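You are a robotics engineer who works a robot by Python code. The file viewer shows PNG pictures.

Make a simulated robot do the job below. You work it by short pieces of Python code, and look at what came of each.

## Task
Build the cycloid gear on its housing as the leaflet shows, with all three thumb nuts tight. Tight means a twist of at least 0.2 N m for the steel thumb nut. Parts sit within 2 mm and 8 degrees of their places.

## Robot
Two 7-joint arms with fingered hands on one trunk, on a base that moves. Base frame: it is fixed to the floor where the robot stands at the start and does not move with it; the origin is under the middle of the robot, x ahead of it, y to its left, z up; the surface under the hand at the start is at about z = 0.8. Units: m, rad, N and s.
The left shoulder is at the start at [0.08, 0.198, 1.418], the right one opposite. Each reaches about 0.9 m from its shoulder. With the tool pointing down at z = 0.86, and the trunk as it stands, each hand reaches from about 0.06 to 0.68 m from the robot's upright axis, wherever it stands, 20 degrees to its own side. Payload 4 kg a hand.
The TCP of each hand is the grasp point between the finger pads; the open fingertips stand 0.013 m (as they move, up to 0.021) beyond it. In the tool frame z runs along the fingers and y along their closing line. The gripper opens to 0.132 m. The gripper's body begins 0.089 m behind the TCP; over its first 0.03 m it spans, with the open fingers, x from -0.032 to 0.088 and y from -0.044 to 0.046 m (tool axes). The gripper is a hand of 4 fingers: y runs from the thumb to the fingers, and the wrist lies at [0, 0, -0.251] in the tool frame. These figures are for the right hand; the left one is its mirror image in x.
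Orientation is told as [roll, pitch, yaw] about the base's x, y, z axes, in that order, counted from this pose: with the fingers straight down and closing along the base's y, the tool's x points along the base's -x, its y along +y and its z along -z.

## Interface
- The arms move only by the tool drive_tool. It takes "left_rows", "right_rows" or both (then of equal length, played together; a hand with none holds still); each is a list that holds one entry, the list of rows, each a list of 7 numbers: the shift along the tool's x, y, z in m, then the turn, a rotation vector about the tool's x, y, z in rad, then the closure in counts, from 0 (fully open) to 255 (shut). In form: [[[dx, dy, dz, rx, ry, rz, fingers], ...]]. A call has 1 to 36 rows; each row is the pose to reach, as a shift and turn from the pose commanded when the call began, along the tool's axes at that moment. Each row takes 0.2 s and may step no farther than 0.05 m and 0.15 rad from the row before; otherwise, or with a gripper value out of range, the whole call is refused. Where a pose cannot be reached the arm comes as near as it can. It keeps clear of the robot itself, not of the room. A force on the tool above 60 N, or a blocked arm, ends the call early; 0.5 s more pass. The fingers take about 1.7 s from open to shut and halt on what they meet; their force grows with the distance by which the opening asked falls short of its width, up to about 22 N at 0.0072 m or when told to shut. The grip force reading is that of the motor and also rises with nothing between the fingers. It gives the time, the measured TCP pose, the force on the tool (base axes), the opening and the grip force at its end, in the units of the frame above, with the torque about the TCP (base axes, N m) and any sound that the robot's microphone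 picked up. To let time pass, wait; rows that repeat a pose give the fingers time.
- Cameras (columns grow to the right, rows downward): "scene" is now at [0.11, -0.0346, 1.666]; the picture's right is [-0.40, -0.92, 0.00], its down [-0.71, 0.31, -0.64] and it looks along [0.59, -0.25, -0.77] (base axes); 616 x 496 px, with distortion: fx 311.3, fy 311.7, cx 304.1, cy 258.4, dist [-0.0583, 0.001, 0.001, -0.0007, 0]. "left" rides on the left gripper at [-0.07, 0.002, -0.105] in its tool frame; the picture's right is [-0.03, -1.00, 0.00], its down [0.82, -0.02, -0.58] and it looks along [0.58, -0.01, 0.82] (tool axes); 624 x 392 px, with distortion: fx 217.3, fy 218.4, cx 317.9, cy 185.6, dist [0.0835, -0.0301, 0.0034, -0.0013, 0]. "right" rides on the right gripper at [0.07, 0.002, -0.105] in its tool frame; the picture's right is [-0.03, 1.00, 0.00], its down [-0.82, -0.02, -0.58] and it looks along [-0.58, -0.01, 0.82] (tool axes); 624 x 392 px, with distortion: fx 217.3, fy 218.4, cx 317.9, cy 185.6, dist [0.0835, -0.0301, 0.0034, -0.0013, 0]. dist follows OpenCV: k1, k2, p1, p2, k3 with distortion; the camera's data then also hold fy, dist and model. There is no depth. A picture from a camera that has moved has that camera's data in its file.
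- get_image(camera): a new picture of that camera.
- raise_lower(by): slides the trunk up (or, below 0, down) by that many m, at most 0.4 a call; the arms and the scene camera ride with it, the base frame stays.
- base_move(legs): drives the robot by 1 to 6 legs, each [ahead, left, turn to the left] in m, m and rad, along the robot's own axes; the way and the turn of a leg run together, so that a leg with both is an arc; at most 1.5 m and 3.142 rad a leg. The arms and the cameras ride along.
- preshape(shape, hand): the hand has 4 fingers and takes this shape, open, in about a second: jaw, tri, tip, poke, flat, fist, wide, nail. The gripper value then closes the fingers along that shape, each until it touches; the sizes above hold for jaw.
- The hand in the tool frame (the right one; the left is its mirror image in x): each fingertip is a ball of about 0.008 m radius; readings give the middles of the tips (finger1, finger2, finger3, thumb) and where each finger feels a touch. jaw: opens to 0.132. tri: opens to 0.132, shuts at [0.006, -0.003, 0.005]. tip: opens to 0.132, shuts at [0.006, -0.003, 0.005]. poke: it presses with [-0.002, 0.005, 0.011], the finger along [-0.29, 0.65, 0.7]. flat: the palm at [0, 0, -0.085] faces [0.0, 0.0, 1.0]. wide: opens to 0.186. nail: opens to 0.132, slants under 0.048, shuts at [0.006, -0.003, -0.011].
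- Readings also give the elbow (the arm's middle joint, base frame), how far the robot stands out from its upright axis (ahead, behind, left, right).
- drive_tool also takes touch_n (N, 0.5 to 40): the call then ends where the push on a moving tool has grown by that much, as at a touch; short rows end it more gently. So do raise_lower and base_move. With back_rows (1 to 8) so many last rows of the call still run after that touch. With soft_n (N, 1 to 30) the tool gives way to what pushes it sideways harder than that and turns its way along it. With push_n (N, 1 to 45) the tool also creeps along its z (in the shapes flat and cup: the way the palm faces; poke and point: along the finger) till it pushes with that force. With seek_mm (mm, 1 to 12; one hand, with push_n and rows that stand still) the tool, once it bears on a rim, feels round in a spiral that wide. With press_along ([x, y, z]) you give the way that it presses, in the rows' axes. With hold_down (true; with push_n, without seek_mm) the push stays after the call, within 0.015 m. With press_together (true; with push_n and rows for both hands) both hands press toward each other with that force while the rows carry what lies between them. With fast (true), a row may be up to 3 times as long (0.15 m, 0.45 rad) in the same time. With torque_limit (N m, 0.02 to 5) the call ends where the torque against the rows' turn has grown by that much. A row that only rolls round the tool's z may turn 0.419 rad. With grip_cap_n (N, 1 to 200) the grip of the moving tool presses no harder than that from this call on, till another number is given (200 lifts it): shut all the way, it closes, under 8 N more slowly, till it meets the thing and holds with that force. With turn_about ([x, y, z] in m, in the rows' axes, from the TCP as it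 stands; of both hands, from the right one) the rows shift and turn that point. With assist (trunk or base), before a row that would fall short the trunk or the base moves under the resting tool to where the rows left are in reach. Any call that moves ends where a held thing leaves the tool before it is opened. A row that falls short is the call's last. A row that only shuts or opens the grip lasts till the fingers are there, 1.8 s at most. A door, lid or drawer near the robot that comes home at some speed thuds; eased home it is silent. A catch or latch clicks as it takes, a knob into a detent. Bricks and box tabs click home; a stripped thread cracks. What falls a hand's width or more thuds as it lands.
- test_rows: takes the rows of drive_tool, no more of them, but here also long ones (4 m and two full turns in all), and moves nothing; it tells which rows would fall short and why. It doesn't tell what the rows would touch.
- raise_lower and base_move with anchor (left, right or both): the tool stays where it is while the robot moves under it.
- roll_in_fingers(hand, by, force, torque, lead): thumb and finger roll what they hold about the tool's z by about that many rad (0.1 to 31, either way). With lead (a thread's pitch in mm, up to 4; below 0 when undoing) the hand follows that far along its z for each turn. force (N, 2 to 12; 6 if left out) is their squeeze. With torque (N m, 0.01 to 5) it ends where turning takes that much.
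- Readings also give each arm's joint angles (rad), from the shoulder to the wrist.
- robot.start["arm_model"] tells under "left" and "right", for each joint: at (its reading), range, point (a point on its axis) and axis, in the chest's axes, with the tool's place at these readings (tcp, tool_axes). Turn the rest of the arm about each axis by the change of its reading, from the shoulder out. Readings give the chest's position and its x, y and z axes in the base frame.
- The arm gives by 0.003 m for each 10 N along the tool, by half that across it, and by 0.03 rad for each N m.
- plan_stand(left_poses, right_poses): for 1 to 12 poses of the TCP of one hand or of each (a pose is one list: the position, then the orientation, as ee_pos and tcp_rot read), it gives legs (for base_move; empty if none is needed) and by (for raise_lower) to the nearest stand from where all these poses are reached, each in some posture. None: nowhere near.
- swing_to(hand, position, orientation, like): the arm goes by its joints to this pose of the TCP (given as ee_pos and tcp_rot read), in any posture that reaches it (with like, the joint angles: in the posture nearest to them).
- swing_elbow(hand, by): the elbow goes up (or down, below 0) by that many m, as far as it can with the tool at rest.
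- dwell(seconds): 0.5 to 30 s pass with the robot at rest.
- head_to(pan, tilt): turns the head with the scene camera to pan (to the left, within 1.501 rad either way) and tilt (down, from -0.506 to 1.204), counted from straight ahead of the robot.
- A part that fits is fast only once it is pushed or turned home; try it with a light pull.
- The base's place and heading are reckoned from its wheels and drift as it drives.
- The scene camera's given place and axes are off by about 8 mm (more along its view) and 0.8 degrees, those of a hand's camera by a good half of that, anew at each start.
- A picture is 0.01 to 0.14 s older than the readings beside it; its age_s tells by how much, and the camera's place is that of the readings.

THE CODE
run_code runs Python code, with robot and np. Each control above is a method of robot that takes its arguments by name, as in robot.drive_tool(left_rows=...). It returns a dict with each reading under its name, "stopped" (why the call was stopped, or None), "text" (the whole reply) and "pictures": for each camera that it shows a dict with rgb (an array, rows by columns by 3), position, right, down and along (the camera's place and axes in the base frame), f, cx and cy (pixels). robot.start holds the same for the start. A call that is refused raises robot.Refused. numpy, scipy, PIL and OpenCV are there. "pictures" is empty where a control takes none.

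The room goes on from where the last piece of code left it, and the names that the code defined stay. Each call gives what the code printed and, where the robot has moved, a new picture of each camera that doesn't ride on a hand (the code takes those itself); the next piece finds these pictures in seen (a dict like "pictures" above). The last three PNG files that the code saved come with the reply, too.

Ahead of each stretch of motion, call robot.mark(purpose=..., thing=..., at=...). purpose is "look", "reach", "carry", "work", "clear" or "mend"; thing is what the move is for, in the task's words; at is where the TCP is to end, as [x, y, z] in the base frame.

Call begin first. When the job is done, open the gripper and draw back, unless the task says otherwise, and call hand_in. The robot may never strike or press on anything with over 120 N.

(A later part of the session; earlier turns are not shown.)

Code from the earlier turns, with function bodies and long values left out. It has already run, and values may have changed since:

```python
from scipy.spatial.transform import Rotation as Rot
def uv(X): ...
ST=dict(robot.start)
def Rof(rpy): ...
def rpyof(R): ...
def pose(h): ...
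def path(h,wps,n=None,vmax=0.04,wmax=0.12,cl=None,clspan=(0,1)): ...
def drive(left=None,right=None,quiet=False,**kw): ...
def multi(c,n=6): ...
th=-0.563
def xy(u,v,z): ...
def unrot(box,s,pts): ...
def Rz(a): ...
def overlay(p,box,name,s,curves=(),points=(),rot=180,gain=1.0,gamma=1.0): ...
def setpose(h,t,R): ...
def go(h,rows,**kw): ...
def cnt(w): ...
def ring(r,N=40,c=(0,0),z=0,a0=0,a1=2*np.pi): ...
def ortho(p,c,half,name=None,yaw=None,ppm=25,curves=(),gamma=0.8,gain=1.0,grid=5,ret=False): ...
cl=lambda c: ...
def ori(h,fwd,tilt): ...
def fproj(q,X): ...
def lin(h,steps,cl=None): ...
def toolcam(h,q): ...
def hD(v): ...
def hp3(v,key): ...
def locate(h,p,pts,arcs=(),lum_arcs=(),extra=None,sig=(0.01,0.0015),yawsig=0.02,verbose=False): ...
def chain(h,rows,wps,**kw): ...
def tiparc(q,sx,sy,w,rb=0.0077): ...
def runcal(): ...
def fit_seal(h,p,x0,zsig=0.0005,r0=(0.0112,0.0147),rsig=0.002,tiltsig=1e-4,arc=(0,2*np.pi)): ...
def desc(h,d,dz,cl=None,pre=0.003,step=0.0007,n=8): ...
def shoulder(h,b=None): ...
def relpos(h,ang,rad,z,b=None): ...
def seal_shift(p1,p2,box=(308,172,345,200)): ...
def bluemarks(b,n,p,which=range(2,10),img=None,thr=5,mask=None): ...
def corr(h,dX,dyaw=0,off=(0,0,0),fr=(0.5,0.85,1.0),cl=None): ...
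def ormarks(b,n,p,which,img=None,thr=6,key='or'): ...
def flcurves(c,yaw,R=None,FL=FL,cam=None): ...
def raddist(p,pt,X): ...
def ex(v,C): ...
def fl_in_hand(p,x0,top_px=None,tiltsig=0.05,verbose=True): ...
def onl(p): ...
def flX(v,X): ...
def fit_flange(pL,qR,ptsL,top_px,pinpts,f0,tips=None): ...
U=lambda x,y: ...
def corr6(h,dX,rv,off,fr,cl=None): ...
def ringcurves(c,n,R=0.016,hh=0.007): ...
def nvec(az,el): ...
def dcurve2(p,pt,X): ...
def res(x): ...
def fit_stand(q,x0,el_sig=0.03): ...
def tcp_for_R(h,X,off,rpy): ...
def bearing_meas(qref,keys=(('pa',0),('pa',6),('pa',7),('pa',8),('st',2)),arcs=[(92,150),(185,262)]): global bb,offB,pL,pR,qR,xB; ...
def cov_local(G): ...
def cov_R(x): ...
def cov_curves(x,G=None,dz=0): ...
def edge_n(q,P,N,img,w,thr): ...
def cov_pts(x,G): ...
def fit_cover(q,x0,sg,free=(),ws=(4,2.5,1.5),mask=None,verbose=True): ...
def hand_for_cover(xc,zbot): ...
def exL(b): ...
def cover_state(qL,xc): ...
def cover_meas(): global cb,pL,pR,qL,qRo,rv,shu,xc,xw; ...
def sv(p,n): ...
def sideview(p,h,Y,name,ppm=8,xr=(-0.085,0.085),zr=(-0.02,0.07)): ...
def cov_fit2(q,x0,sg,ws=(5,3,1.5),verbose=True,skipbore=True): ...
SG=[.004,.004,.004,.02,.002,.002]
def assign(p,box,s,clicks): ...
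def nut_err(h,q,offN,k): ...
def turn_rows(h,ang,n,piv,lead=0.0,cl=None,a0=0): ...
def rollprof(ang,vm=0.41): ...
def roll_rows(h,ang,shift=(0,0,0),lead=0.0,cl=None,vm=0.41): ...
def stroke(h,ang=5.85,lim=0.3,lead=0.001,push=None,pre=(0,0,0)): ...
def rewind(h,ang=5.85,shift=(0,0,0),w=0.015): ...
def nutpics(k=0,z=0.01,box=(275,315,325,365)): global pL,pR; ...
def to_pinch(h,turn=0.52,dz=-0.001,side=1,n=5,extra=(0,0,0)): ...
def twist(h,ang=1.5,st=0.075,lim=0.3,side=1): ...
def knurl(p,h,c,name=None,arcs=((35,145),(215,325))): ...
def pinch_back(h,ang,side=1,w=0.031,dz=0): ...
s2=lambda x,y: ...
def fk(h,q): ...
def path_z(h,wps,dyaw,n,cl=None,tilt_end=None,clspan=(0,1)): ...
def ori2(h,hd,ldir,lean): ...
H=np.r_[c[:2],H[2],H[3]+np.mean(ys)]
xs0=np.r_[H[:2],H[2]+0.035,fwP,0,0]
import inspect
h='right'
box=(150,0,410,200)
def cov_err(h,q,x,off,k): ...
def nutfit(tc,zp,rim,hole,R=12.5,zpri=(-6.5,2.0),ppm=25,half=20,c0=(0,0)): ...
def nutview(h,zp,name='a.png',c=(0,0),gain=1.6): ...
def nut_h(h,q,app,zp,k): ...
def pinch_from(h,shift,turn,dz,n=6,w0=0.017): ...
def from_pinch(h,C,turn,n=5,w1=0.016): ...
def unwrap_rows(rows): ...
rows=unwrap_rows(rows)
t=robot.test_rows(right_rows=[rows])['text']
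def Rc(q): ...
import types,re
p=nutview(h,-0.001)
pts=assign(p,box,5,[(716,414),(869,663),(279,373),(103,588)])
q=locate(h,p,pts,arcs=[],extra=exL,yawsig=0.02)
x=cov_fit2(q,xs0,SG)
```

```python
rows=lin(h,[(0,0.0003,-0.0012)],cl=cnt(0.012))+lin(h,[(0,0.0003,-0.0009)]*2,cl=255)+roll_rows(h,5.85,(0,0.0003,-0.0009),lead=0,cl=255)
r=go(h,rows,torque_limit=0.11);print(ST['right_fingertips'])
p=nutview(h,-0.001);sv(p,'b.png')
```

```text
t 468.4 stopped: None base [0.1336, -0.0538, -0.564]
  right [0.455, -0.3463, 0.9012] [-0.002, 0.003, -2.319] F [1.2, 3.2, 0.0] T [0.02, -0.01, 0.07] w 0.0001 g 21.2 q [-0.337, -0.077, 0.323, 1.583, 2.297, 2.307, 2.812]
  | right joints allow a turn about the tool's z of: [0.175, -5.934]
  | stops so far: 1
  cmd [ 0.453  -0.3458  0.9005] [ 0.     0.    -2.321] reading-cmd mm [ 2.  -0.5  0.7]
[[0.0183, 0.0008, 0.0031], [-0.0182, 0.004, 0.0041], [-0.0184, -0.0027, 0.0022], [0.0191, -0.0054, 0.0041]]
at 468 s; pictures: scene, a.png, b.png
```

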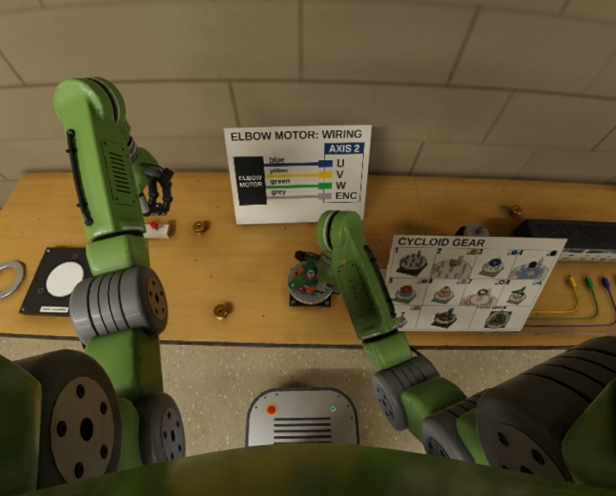

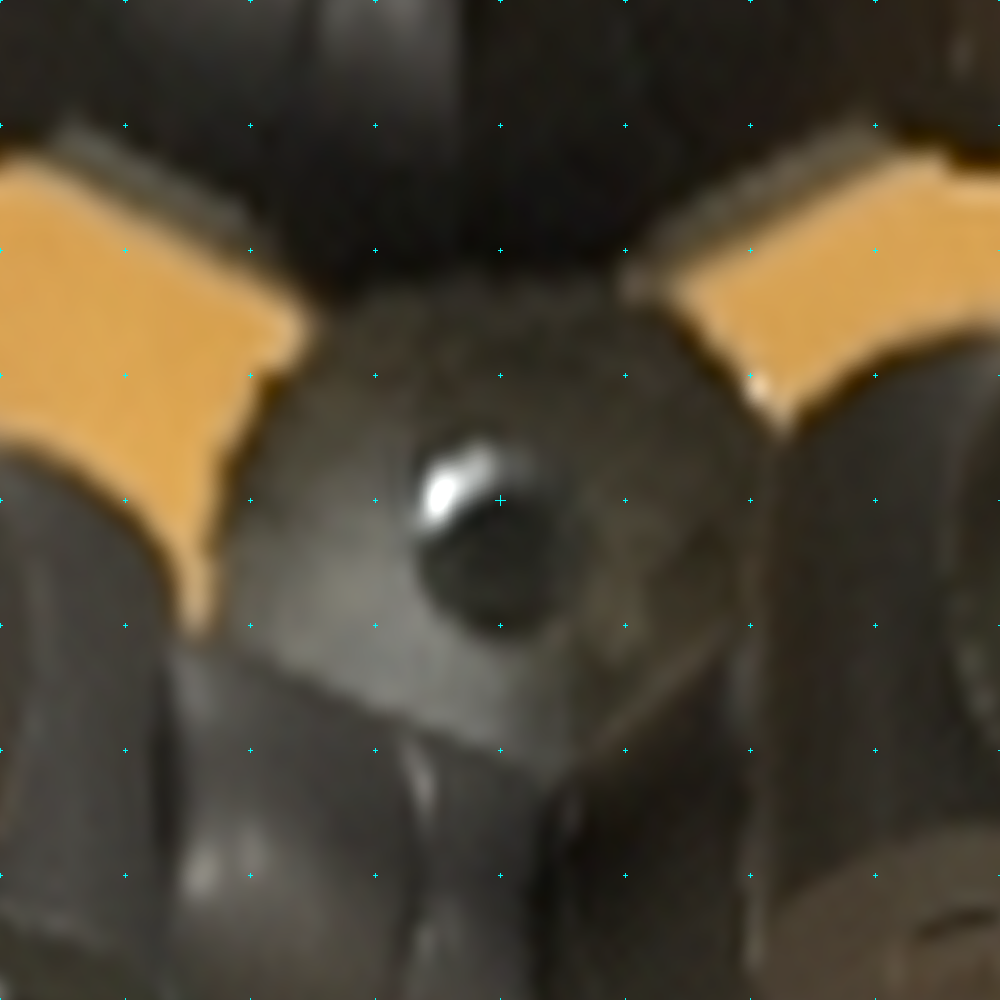

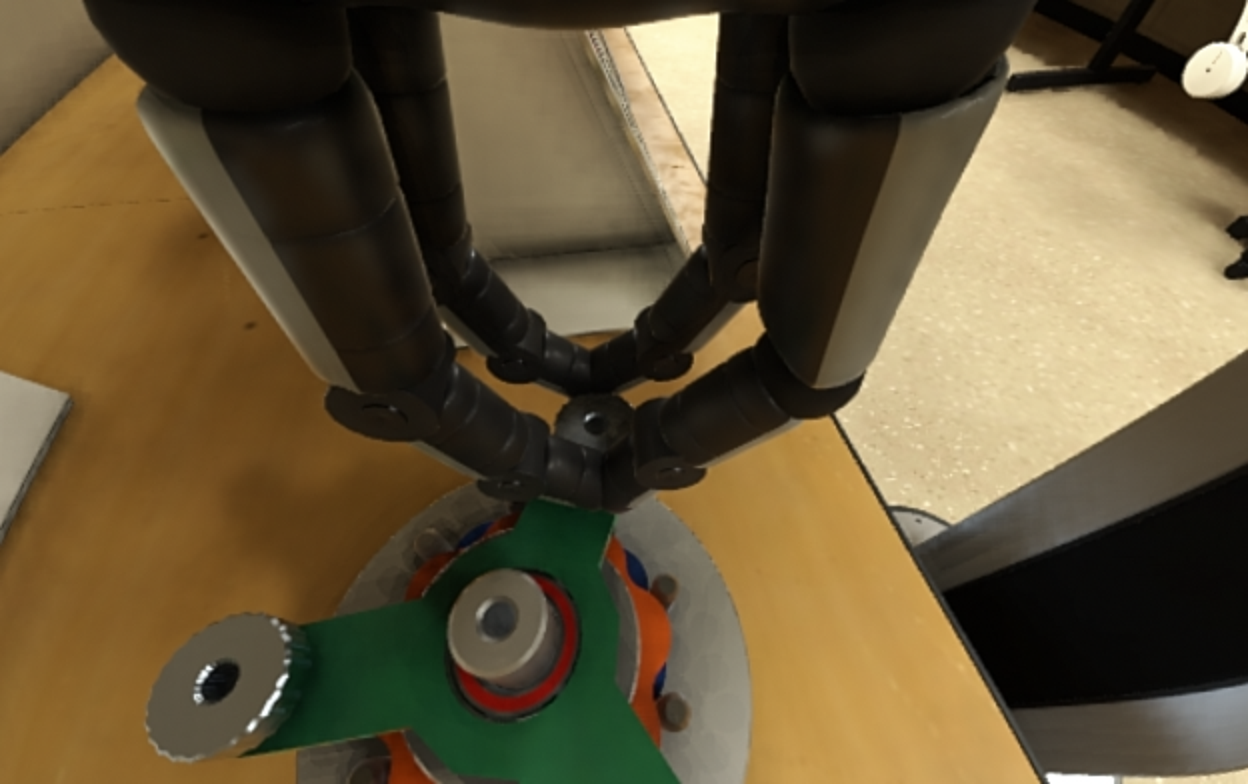

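```python
def back_to_pinch(h,roll,turn,dz=0,n=7,extra=(0,0,0)):
    """open, roll back by roll, then on by turn while the far pair goes to the nut"""
    p0,R0=pose(h);rows=lin(h,[(0,0,0)],cl=cnt(0.015))
    if roll: rows+=roll_rows(h,-roll,cl=cnt(0.015))
    R1=R0@Rz(-roll);setpose(h,p0,R1);more=to_pinch(h,turn=-turn,dz=dz,n=n,extra=extra);setpose(h,p0,R0)
    return rows+[[*map(float,Rz(-roll)@np.array(m[:3])),0.,0.,float(m[5]-roll),m[6]] for m in more]
rows=back_to_pinch(h,2.75,0.7,dz=-0.0003,extra=(0.0002,0.0008,0))
r=go(h,rows)
p=nutview(h,-0.0015,c=(0,0.018));sv(p,'b.png');print(ST['right_fingertips'])
```

```text
t 472.8 stopped: None base [0.1336, -0.0538, -0.564]
  right [0.4448, -0.3637, 0.9018] [0.002, -0.002, 1.134] F [-0.7, -0.3, 0.3] T [-0.01, 0.02, 0.02] w 0.0302 g 0.0 q [-0.288, -0.3, 0.759, 1.283, 2.389, 2.164, -0.597]
  | right joints allow a turn about the tool's z of: [3.665, -2.443]
  | stops so far: 1
  cmd [ 0.4455 -0.3613  0.9002] [0.    0.    1.129] reading-cmd mm [-0.7 -2.4  1.6]
[[0.0186, 0.0234, 0.0047], [-0.0176, 0.0232, 0.0046], [-0.0179, -0.0224, 0.0066], [0.0193, -0.0234, 0.0048]]
at 473 s; pictures: scene, a.png, b.png
```

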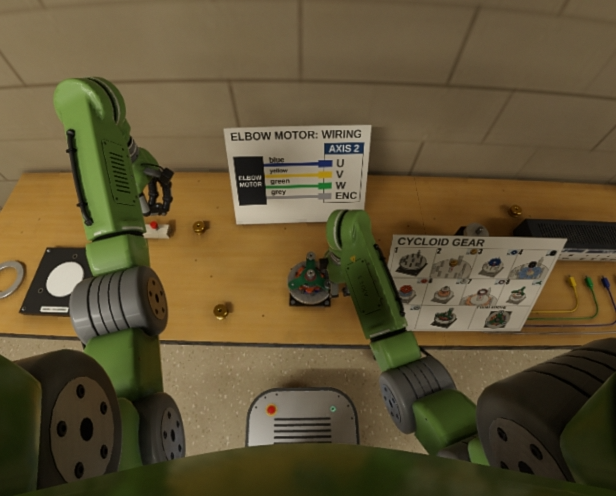

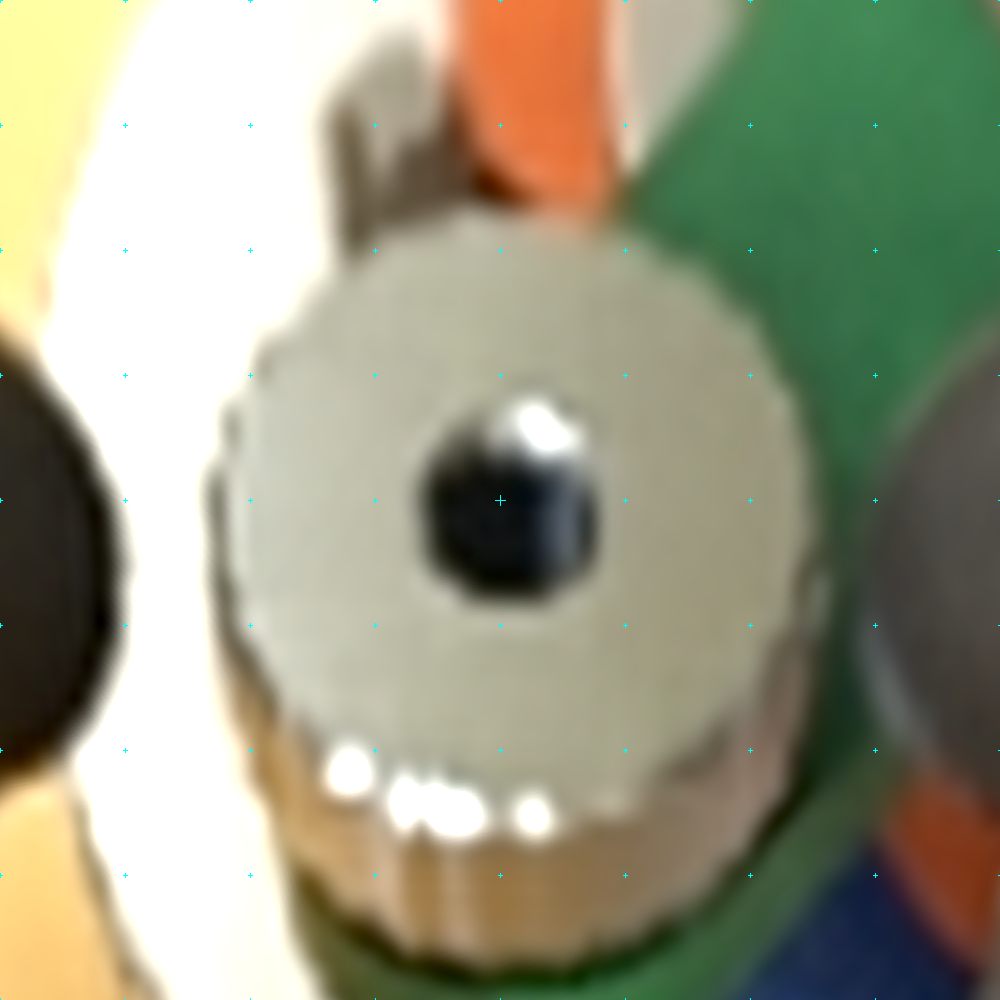

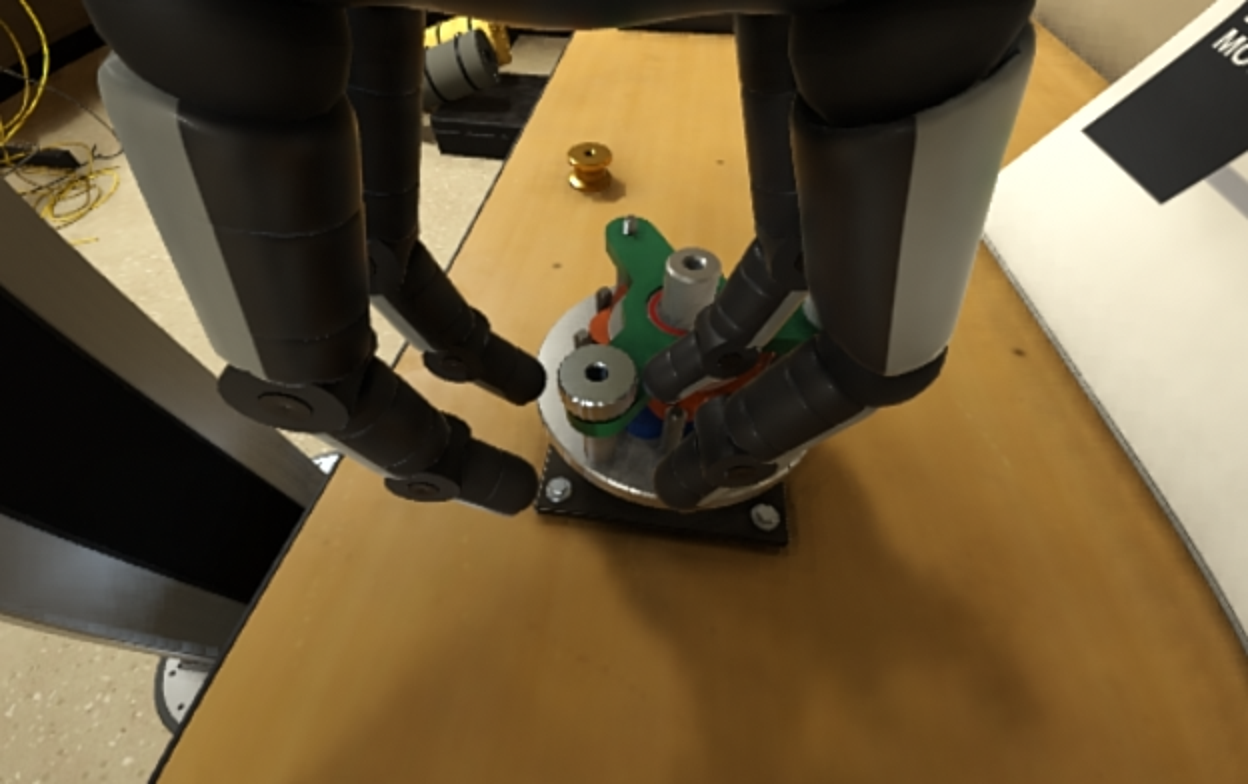

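```python
d=np.array([0.0007,0.0012,-0.0017])
r=go(h,lin(h,[d*0.6,d])+lin(h,[d]*4,cl=255));print(ST['right_fingertips'])
p=nutview(h,-0.0015,c=(0,0.018))
cmd0=pose(h)
ft=np.array(ST['right_fingertips'])
if r['stopped'] is None and ft[1,1]-ft[2,1]>0.031:
    r=twist(h,ang=1.6,st=0.075,lim=0.3)
    p2=nutview(h,-0.0015,name='b.png',c=(0,0.018))
```

```text
t 479.0 stopped: None base [0.1336, -0.0538, -0.564]
  right [0.4467, -0.3616, 0.9003] [-0.005, 0.0, 1.135] F [0.7, 0.9, -2.1] T [-0.01, 0.02, 0.03] w 0.0069 g 21.8 q [-0.293, -0.3, 0.75, 1.286, 2.395, 2.149, -0.585]
  | right_touch: [-, [-0.019, 0.0122, 0.005], [-0.0178, -0.0131, 0.005], -]
  | right joints allow a turn about the tool's z of: [3.665, -2.443]
  | stops so far: 1
  cmd [ 0.4462 -0.3601  0.8985] [0.    0.    1.129] reading-cmd mm [ 0.5 -1.5  1.8]
[[0.0178, 0.0047, 0.0043], [-0.0181, 0.017, 0.0058], [-0.0183, -0.0184, 0.0051], [0.0195, -0.0037, 0.002]]
t 487.6 stopped: None base [0.1336, -0.0538, -0.564]
  right [0.4376, -0.3377, 0.8994] [-0.004, -0.003, -0.429] F [0.3, 0.5, -1.7] T [-0.01, 0.04, 0.27] w 0.0066 g 22.5 q [-0.356, -0.255, 0.569, 1.475, 2.339, 2.232, 0.991]
  | right_touch: [-, [-0.0197, 0.0123, 0.0047], [-0.0184, -0.0132, 0.005], -]
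  | right joints allow a turn about the tool's z of: [2.094, -4.189]
  | stops so far: 1
  turned 1.558 torque about the nut 0.26 [[0.0178, 0.0047, 0.0043], [-0.0181, 0.017, 0.0058], [-0.0183, -0.0184, 0.0051], [0.0195, -0.0037, 0.002]]
at 490 s; pictures: scene, a.png, b.png
```

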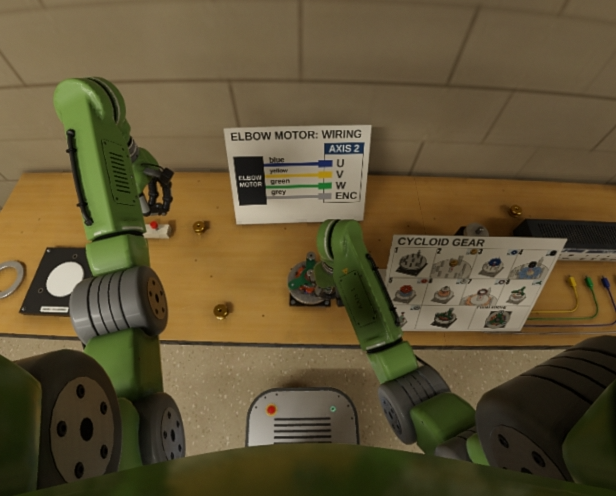

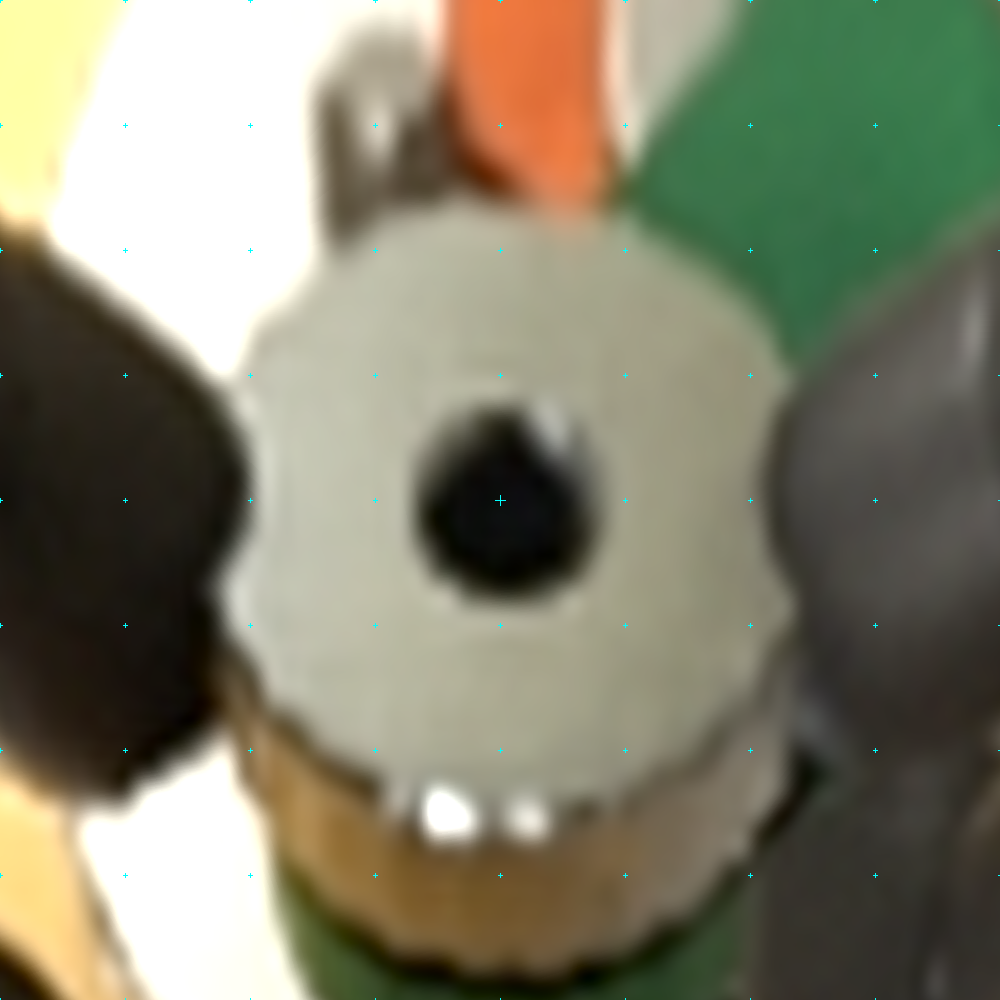

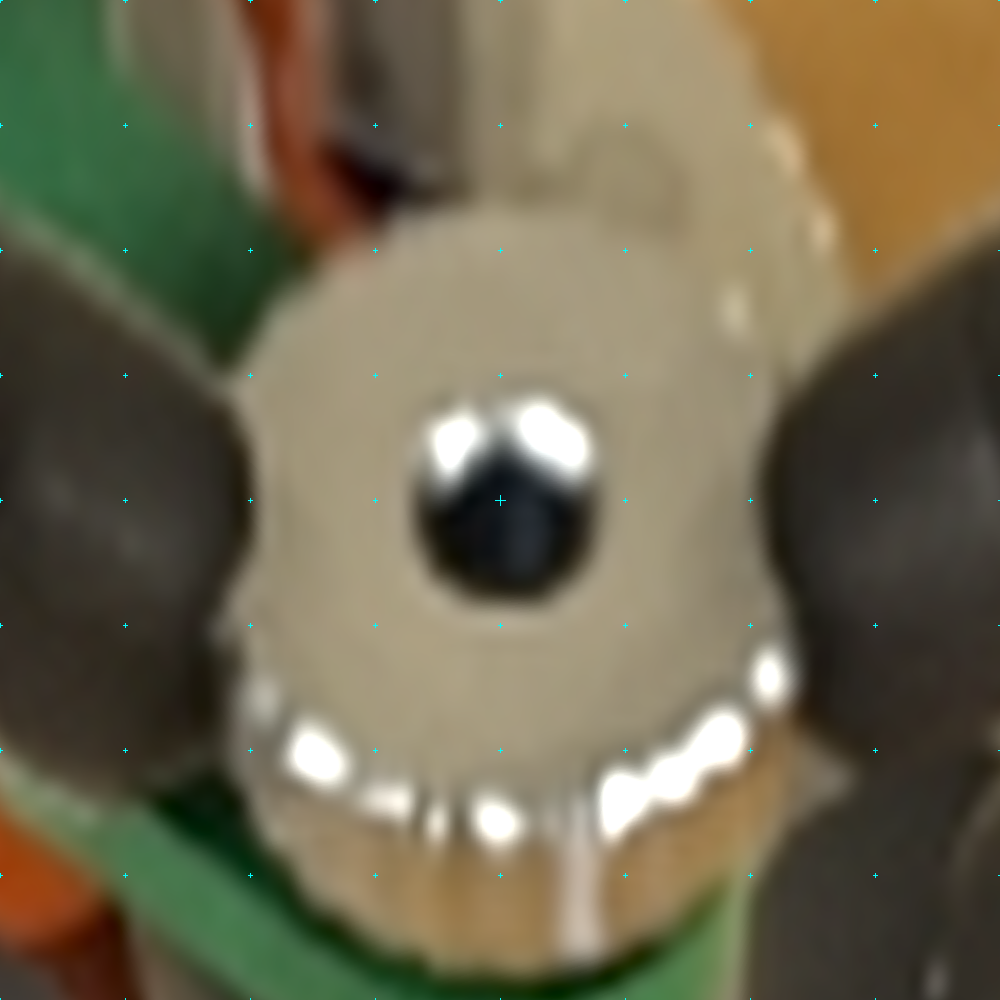

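```python
rr=robot.get_image(camera='right');print(list(rr.keys()));print(rr['text'])
pL=multi('left',4);sv(pL,'a.png')
ortho(toolcam('left',pL),[0,0,0.0003],0.02,'b.png',yaw=0,gamma=0.8,gain=1.6,curves=[cl(ring(0.0127,48))+[0.0007,-0.0004,0.0003]])
```

```text
['stopped', 'text', 'taken', 'pictures']
taken
at 494 s; pictures: a.png, b.png
```

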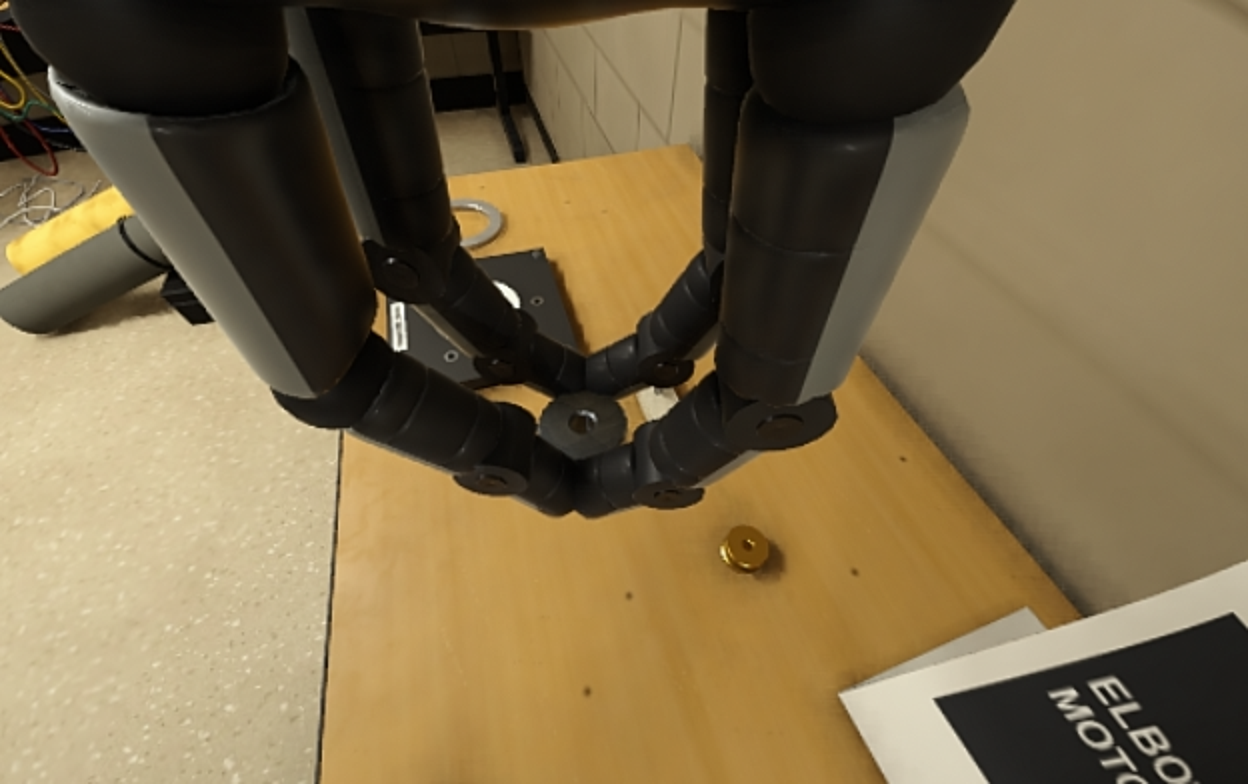

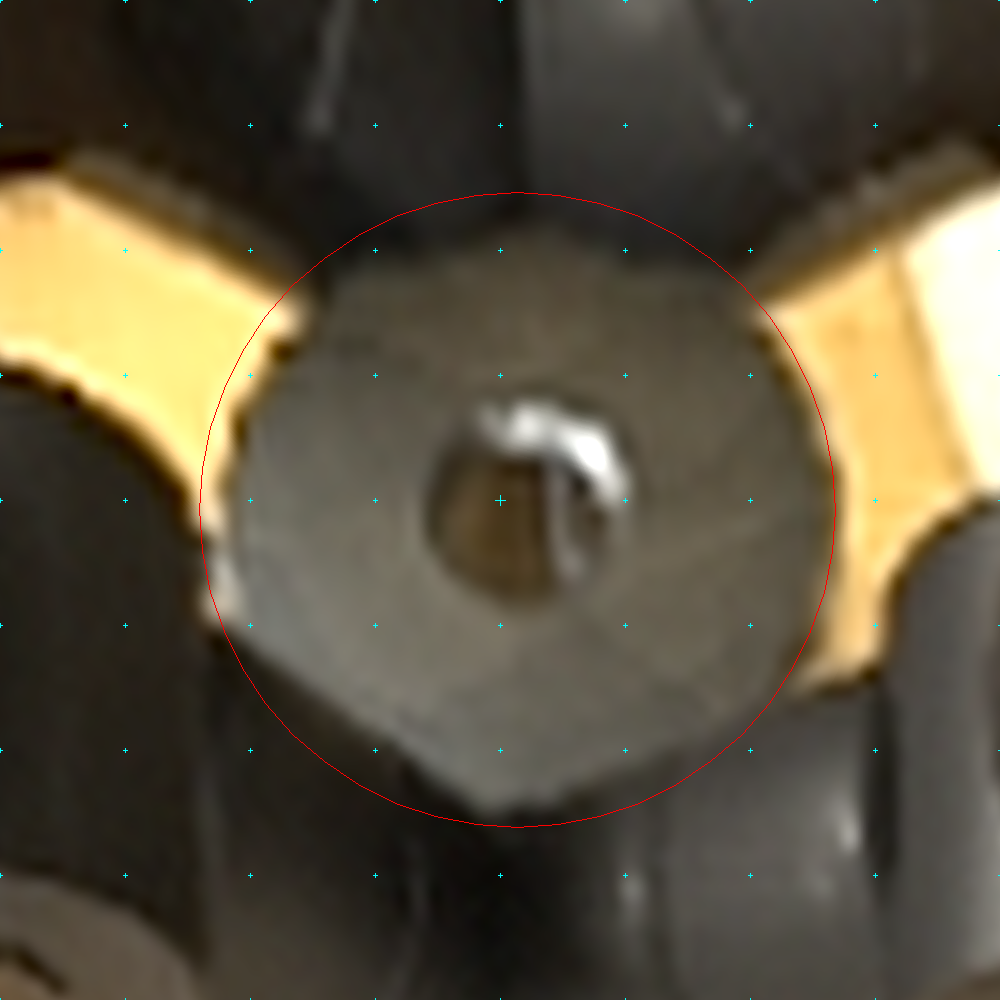

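```python
r=twist(h,ang=0.15,st=0.05,lim=0.12)
print(ST['right_touch'])
```

```text
t 497.5 stopped: None base [0.1337, -0.0538, -0.564]
  right [0.441, -0.3373, 0.9001] [-0.001, -0.001, -0.582] F [4.8, -3.5, -2.7] T [0.0, 0.02, 0.17] w 0.0066 g 22.5 q [-0.36, -0.239, 0.552, 1.482, 2.335, 2.243, 1.143]
  | right_touch: [-, [-0.0179, 0.0121, 0.0055], [-0.0173, -0.0128, 0.0053], -]
  | right joints allow a turn about the tool's z of: [1.92, -4.363]
  | stops so far: 1
  turned 0.153 torque about the nut 0.175 [[0.0178, 0.0047, 0.0043], [-0.0181, 0.017, 0.0058], [-0.0183, -0.0184, 0.0051], [0.0195, -0.0037, 0.002]]
[None, [-0.0179, 0.0121, 0.0055], [-0.0173, -0.0128, 0.0053], None]
at 498 s; pictures: scene
```

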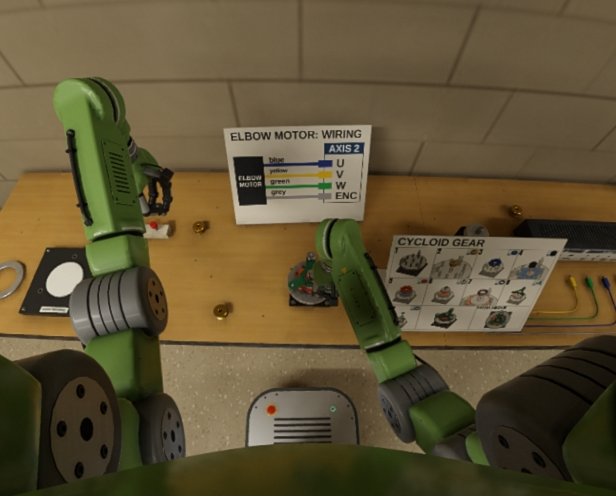

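```python
a_=np.array([-0.018,0,0]);R_n=cmd0[1]@Rz(1.575+0.15);p_n=cmd0[0]+cmd0[1]@a_-R_n@a_;print(p_n,rpyof(R_n));setpose(h,p_n,R_n)
rows=pinch_back(h,1.1,dz=0.0004);l=rows[-1]
r=go(h,rows)
p=nutview(h,-0.0015,c=(0,0.018));print(ST['right_fingertips'])
```

```text
[ 0.439  -0.3337  0.8985] [ 0.     0.    -0.596]
t 503.1 stopped: None base [0.1336, -0.0538, -0.564]
  right [0.4388, -0.355, 0.9011] [-0.003, 0.002, 0.509] F [0.6, 0.3, -0.5] T [0.0, 0.0, 0.04] w 0.031 g 0.1 q [-0.307, -0.29, 0.668, 1.382, 2.367, 2.194, 0.026]
  | right joints allow a turn about the tool's z of: [2.967, -3.142]
  | stops so far: 1
  cmd [ 0.4381 -0.3525  0.8989] [0.    0.    0.504] reading-cmd mm [ 0.7 -2.5  2.2]
[[0.0181, 0.0231, 0.0051], [-0.0182, 0.0234, 0.0054], [-0.0177, -0.0232, 0.0047], [0.0193, -0.0238, 0.0038]]
at 503 s; pictures: scene, a.png
```

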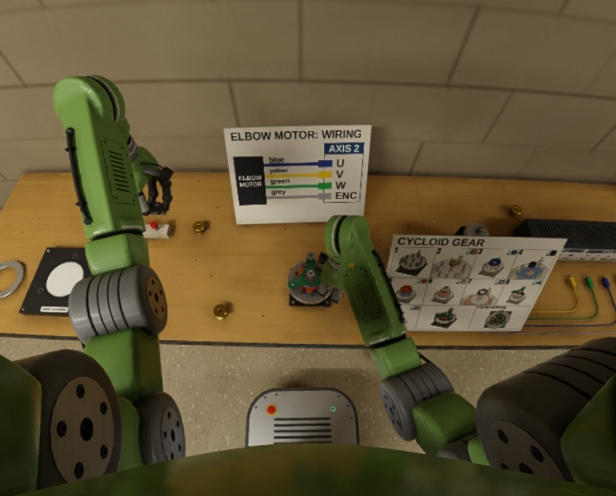

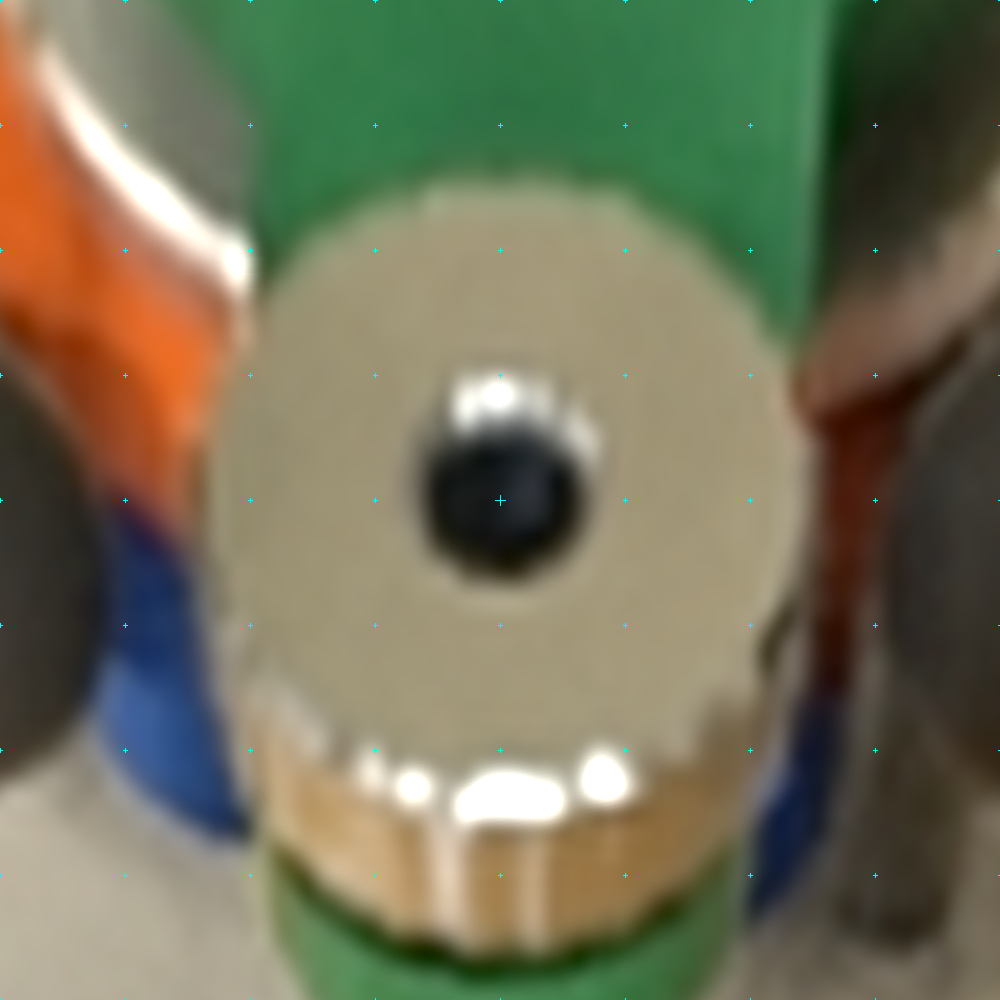

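```python
d=np.array([0.0009,0.0006,-0.0012])
r=go(h,lin(h,[d*0.6,d])+lin(h,[d]*4,cl=255));print(ST['right_fingertips'])
cmd0=pose(h)
r=twist(h,ang=0.96,st=0.06,lim=0.25)
```

```text
t 509.3 stopped: None base [0.1336, -0.0538, -0.564]
  right [0.4394, -0.3541, 0.8995] [-0.003, 0.003, 0.509] F [-1.4, 0.3, -2.2] T [0.02, 0.03, -0.03] w 0.0072 g 22.1 q [-0.311, -0.284, 0.665, 1.379, 2.367, 2.192, 0.033]
  | right_touch: [-, [-0.0184, 0.0115, 0.0042], [-0.019, -0.0131, 0.0045], -]
  | right joints allow a turn about the tool's z of: [2.967, -3.142]
  | stops so far: 1
  cmd [ 0.439  -0.3519  0.8977] [0.    0.    0.504] reading-cmd mm [ 0.4 -2.2  1.8]
[[0.0182, 0.0058, 0.0045], [-0.0179, 0.0169, 0.0027], [-0.0179, -0.0178, 0.0048], [0.0192, -0.0041, 0.003]]
t 514.2 stopped: stopped in row 11 (right hand): the torque grew by the amount asked; the commanded pose is now the measured one base [0.1336, -0.0538, -0.564]
  right [0.4458, -0.3453, 0.8997] [-0.005, -0.004, -0.06] F [9.8, 0.3, -4.8] T [0.04, 0.04, 0.0] w 0.0061 g 22.0 q [-0.342, -0.25, 0.595, 1.435, 2.353, 2.215, 0.618]
  | right_touch: [-, [-0.0146, 0.0098, 0.004], [-0.0163, -0.0113, 0.0044], -]
  | right joints allow a turn about the tool's z of: [2.443, -3.665]
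  | stops so far: 1
  | stopped in row 11 (right hand): the torque grew by the amount asked; the commanded pose is now the measured one
  turned 0.564 torque about the nut -0.016 [[0.0182, 0.0058, 0.0045], [-0.0178, 0.014, 0.0036], [-0.0183, -0.0157, 0.0043], [0.0192, -0.0041, 0.003]]
at 515 s; pictures: scene
```

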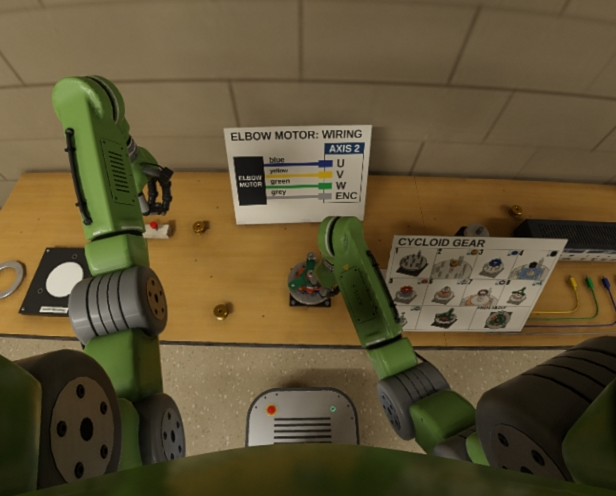

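```python
tcL=toolcam('left',pL)
rimL=[(300,315),(275,350),(240,420),(222,520),(762,322),(805,400),(838,480),(835,600),(812,672)]
for z in (0.3,-1.5): nutfit(tcL,0.3,rimL,(527,503),R=12.4,zpri=(z,0.1))
print(ST["left joints allow a turn about the tool's z of"],ST['left_joint angles'],ST['left_tcp_rot'])
offL=np.array([0.0009,-0.0010,-0.0133])
S1=hp3({'H':H},('st',1))
hdL=np.radians(76)+th;eL=ori('left',hdL,0.046)
tL=tcp_for_R('left',S1+[0,0,0.013],offL,eL)+[0.0005,-0.001,0];print(tL,eL)
pr0=pose('right')[0];u0=uv(pr0);print(u0)
eR=ori('right',np.radians(15)+th,0)
wR=[(pr0+[0,0,0.06],None),(xy(0.545,-0.085,1.07),None),(xy(0.54,-0.21,1.15),eR)]
rR=lin('right',[(0,0,0)],cl=cnt(0.034));rR=chain('right',rR,wR,n=11,vmax=0.04)
wL=[(tL+xy(0.012,0.05,0.10),eL),(tL+[0,0,0.03],eL),(tL,eL)]
rL=path('left',wL,n=15,vmax=0.035);rL=lin('left',[(0,0,0)]*3)+rL
while len(rR)<len(rL): rR.append(rR[-1])
pl,Rl=pose('left');pr,Rr=pose('right')
for a,b in zip(rL,rR): print(uv(pl+Rl@np.array(a[:3])).round(3),uv(pr+Rr@np.array(b[:3])).round(3))
print(robot.test_rows(left_rows=[rL],right_rows=[rR])['text'])
```

```text
top [ 1.44 -0.54  0.3 ] tilt deg [3.8 5. ] sd [0.13 0.24 0.1  0.03 0.04] bottom [  0.55  -1.72 -13.32] res [-0.1 -0.6 -0.6  0.2  0.7 -1.2 -0.4 -0.   1.1 -1.2  1.4 -0. ]
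top [ 1.35  0.62 -1.49] tilt deg [4.5 1.7] sd [0.13 0.26 0.1  0.03 0.05] bottom [  0.27   0.21 -15.14] res [-0.4 -0.5 -0.   1.2  0.6 -0.8  0.3  0.5  1.3 -1.4  1.5  0.1]
[4.538, -1.745] [0.26, -0.051, 1.431, 0.654, 1.957, 2.744, 1.347] [np.float64(0.0040000000000000036), np.float64(2.220446049250313e-16), np.float64(-2.486)]
[ 0.5068 -0.2648  0.9185] [0, 0.046, np.float64(3.905042885105484)]
[ 0.5613 -0.0541  0.8997]
[0.663 0.338 1.115] [ 0.561 -0.054  0.9  ]
[0.663 0.338 1.115] [ 0.561 -0.054  0.921]
[0.663 0.338 1.115] [ 0.561 -0.054  0.947]
[0.656 0.319 1.114] [ 0.561 -0.055  0.976]
[0.647 0.296 1.112] [ 0.557 -0.062  1.011]
[0.638 0.271 1.107] [ 0.55  -0.073  1.045]
[0.629 0.245 1.1  ] [ 0.544 -0.087  1.073]
[0.62  0.218 1.091] [ 0.541 -0.106  1.096]
[0.611 0.192 1.079] [ 0.539 -0.131  1.116]
[0.602 0.166 1.066] [ 0.539 -0.159  1.132]
[0.595 0.141 1.051] [ 0.539 -0.186  1.143]
[0.588 0.118 1.035] [ 0.54 -0.21  1.15]
[0.582 0.098 1.019] [ 0.54 -0.21  1.15]
[0.577 0.076 1.001] [ 0.54 -0.21  1.15]
[0.572 0.057 0.978] [ 0.54 -0.21  1.15]
[0.57  0.047 0.956] [ 0.54 -0.21  1.15]
[0.57  0.047 0.937] [ 0.54 -0.21  1.15]
[0.57  0.047 0.918] [ 0.54 -0.21  1.15]
right hand would fall short: row 9, 10, 11, 12, 13, 14, 15, 16, 17, 18 (row 9: joint 3, 6 at its end (1 is at the shoulder); short by 0.033 m and 0.052 rad; no clear posture reaches the last pose from here; it does with the base -0.141 m ahead and 0.141 to the left; it does with the tool turned by [-0.227, -0.122, 0.0] rad about the base axes; with assist the robot looks for a place from which the rows are in reach)
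left fingertips at the last pose, as now bent (base frame): [[0.497, -0.281, 0.918], [0.524, -0.256, 0.92], [0.517, -0.25, 0.92], [0.491, -0.274, 0.918]]
right fingertips at the last pose, as now bent (base frame): [[0.324, -0.454, 1.148], [0.361, -0.457, 1.148], [0.352, -0.486, 1.148], [0.32, -0.463, 1.149]]
at 517 s; pictures: scene
```

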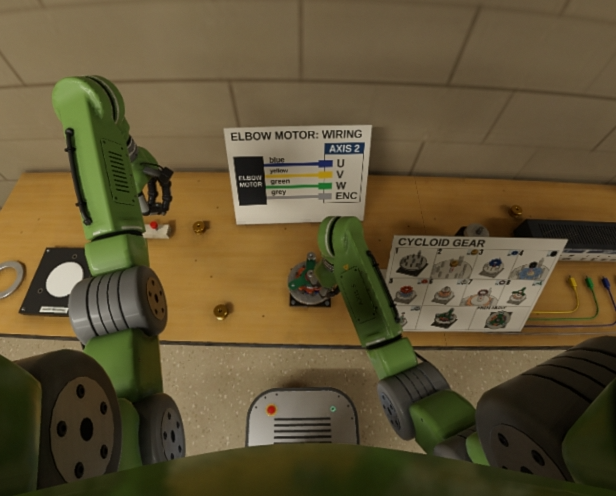

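```python
def plan(hdeg):
    eL=ori('left',np.radians(hdeg)+th,0.046)
    tL=tcp_for_R('left',S1+[0,0,0.013],offL,eL)+[0.0005,-0.001,0]
    eR=ori('right',np.radians(12)+th,0.4)
    wR=[(pr0+[0,0,0.06],None),(xy(0.575,-0.085,1.08),ori('right',np.radians(20)+th,0.2)),(xy(0.62,-0.21,1.16),eR)]
    rR=lin('right',[(0,0,0)],cl=cnt(0.034));rR=chain('right',rR,wR,n=11,vmax=0.04)
    wL=[(tL+xy(0.012,0.05,0.10),eL),(tL+[0,0,0.03],eL),(tL,eL)]
    rL=path('left',wL,n=15,vmax=0.035);rL=lin('left',[(0,0,0)]*3)+rL
    while len(rR)<len(rL): rR.append(rR[-1])
    return rL,rR,tL,eL
for hd in (90,100,110,120):
    rL,rR,tL,eL=plan(hd);print(hd,robot.test_rows(left_rows=[rL],right_rows=[rR])['text'].split('fingertips')[0])
for b in rR: print(uv(pr+Rr@np.array(b[:3])).round(3))
```

```text
90 every row is in reach
left 
100 every row is in reach
left 
110 every row is in reach
left 
120 left hand would fall short: row 18 (row 18: joint 7 at its end (1 is at the shoulder); short by 0.016 m and 0.0 rad; another posture of the arm reaches the last pose; with assist the robot looks for a place from which the rows are in reach)
left 
[ 0.561 -0.054  0.9  ]
[ 0.561 -0.054  0.922]
[ 0.561 -0.054  0.949]
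[ 0.562 -0.055  0.981]
[ 0.565 -0.062  1.017]
[ 0.57  -0.073  1.053]
[ 0.576 -0.086  1.082]
[ 0.583 -0.105  1.106]
[ 0.592 -0.131  1.126]
[ 0.602 -0.159  1.142]
[ 0.612 -0.186  1.153]
[ 0.62 -0.21  1.16]
[ 0.62 -0.21  1.16]
[ 0.62 -0.21  1.16]
[ 0.62 -0.21  1.16]
[ 0.62 -0.21  1.16]
[ 0.62 -0.21  1.16]
[ 0.62 -0.21  1.16]
at 520 s; pictures: scene
```

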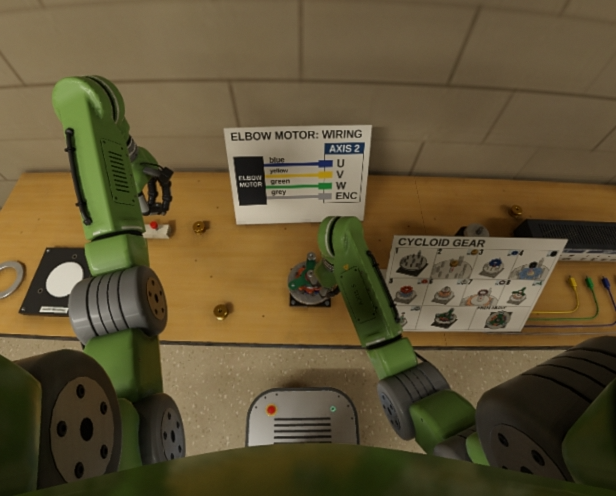

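```python
rL,rR,tL,eL=plan(103)
# the right hand lets go and rises first
robot.mark(purpose='clear',thing='steel thumb nut',at=[float(v) for v in xy(0.62,-0.21,1.16)])
pl,Rl=pose('left');pr,Rr=pose('right')
def rebase(rows,k):
    a=rows[k-1];Ra=Rot.from_rotvec(a[3:6])
    return rows[:k],[[*map(float,Ra.inv().apply(np.array(m[:3])-a[:3])),*map(float,(Ra.inv()*Rot.from_rotvec(m[3:6])).as_rotvec()),m[6]] for m in rows[k:]]
R1,R2=rebase(rR,3);L2=rL[3:]
r=go('right',R1)
if r['stopped'] is None:
    robot.mark(purpose='carry',thing='steel thumb nut',at=[float(v) for v in tL-[0,0,0.013]])
    r=drive(left=L2,right=R2)
    if r['stopped'] is None: setpose('left',tL,Rof(eL));print('left reading-cmd',(np.array(r['left_ee_pos'])-tL)*1000)
h='left'
p=multi(h,4);box=(210,0,470,200);overlay(p,box,'a.png',5,gamma=0.7)
ortho(toolcam('left',p),[0,0,0.0003],0.02,'b.png',yaw=0,gamma=0.8,gain=1.6)
```

```text
t 522.8 stopped: None base [0.1336, -0.0538, -0.564]
  right [0.4417, -0.3443, 0.9503] [-0.005, -0.004, -0.061] F [0.7, -0.3, 0.3] T [0.0, 0.03, 0.03] w 0.034 g 0.0 q [-0.34, -0.311, 0.757, 1.461, 2.196, 2.443, 0.461]
  | right joints allow a turn about the tool's z of: [2.793, -3.665]
  | stops so far: 1
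  cmd [ 0.4458 -0.3453  0.9488] [-0.005 -0.004 -0.06 ] reading-cmd mm [-4.1  1.   1.5]
t 527.0 stopped: None base [0.1336, -0.0538, -0.564]
  left [0.5065, -0.2657, 0.9216] [0.001, 0.05, -1.907] F [0.6, 0.5, 0.2] T [-0.02, 0.04, 0.02] w 0.0 g 21.4 q [-0.489, -0.197, 0.799, 1.182, 2.274, 2.283, 3.019]
  right [0.4067, -0.5075, 1.1628] [0.003, -0.401, -0.356] F [-0.7, -0.2, 1.3] T [-0.02, 0.01, -0.01] w 0.034 g 0.0 q [0.194, -0.546, 1.417, 1.492, 2.225, 2.628, 0.176]
  | left joints allow a turn about the tool's z of: [6.283, 0.0]
  | right joints allow a turn about the tool's z of: [2.967, -1.396]
  | stops so far: 1
left reading-cmd [ 0.0569 -0.6342  3.1476]
at 527 s; pictures: scene, a.png, b.png
```

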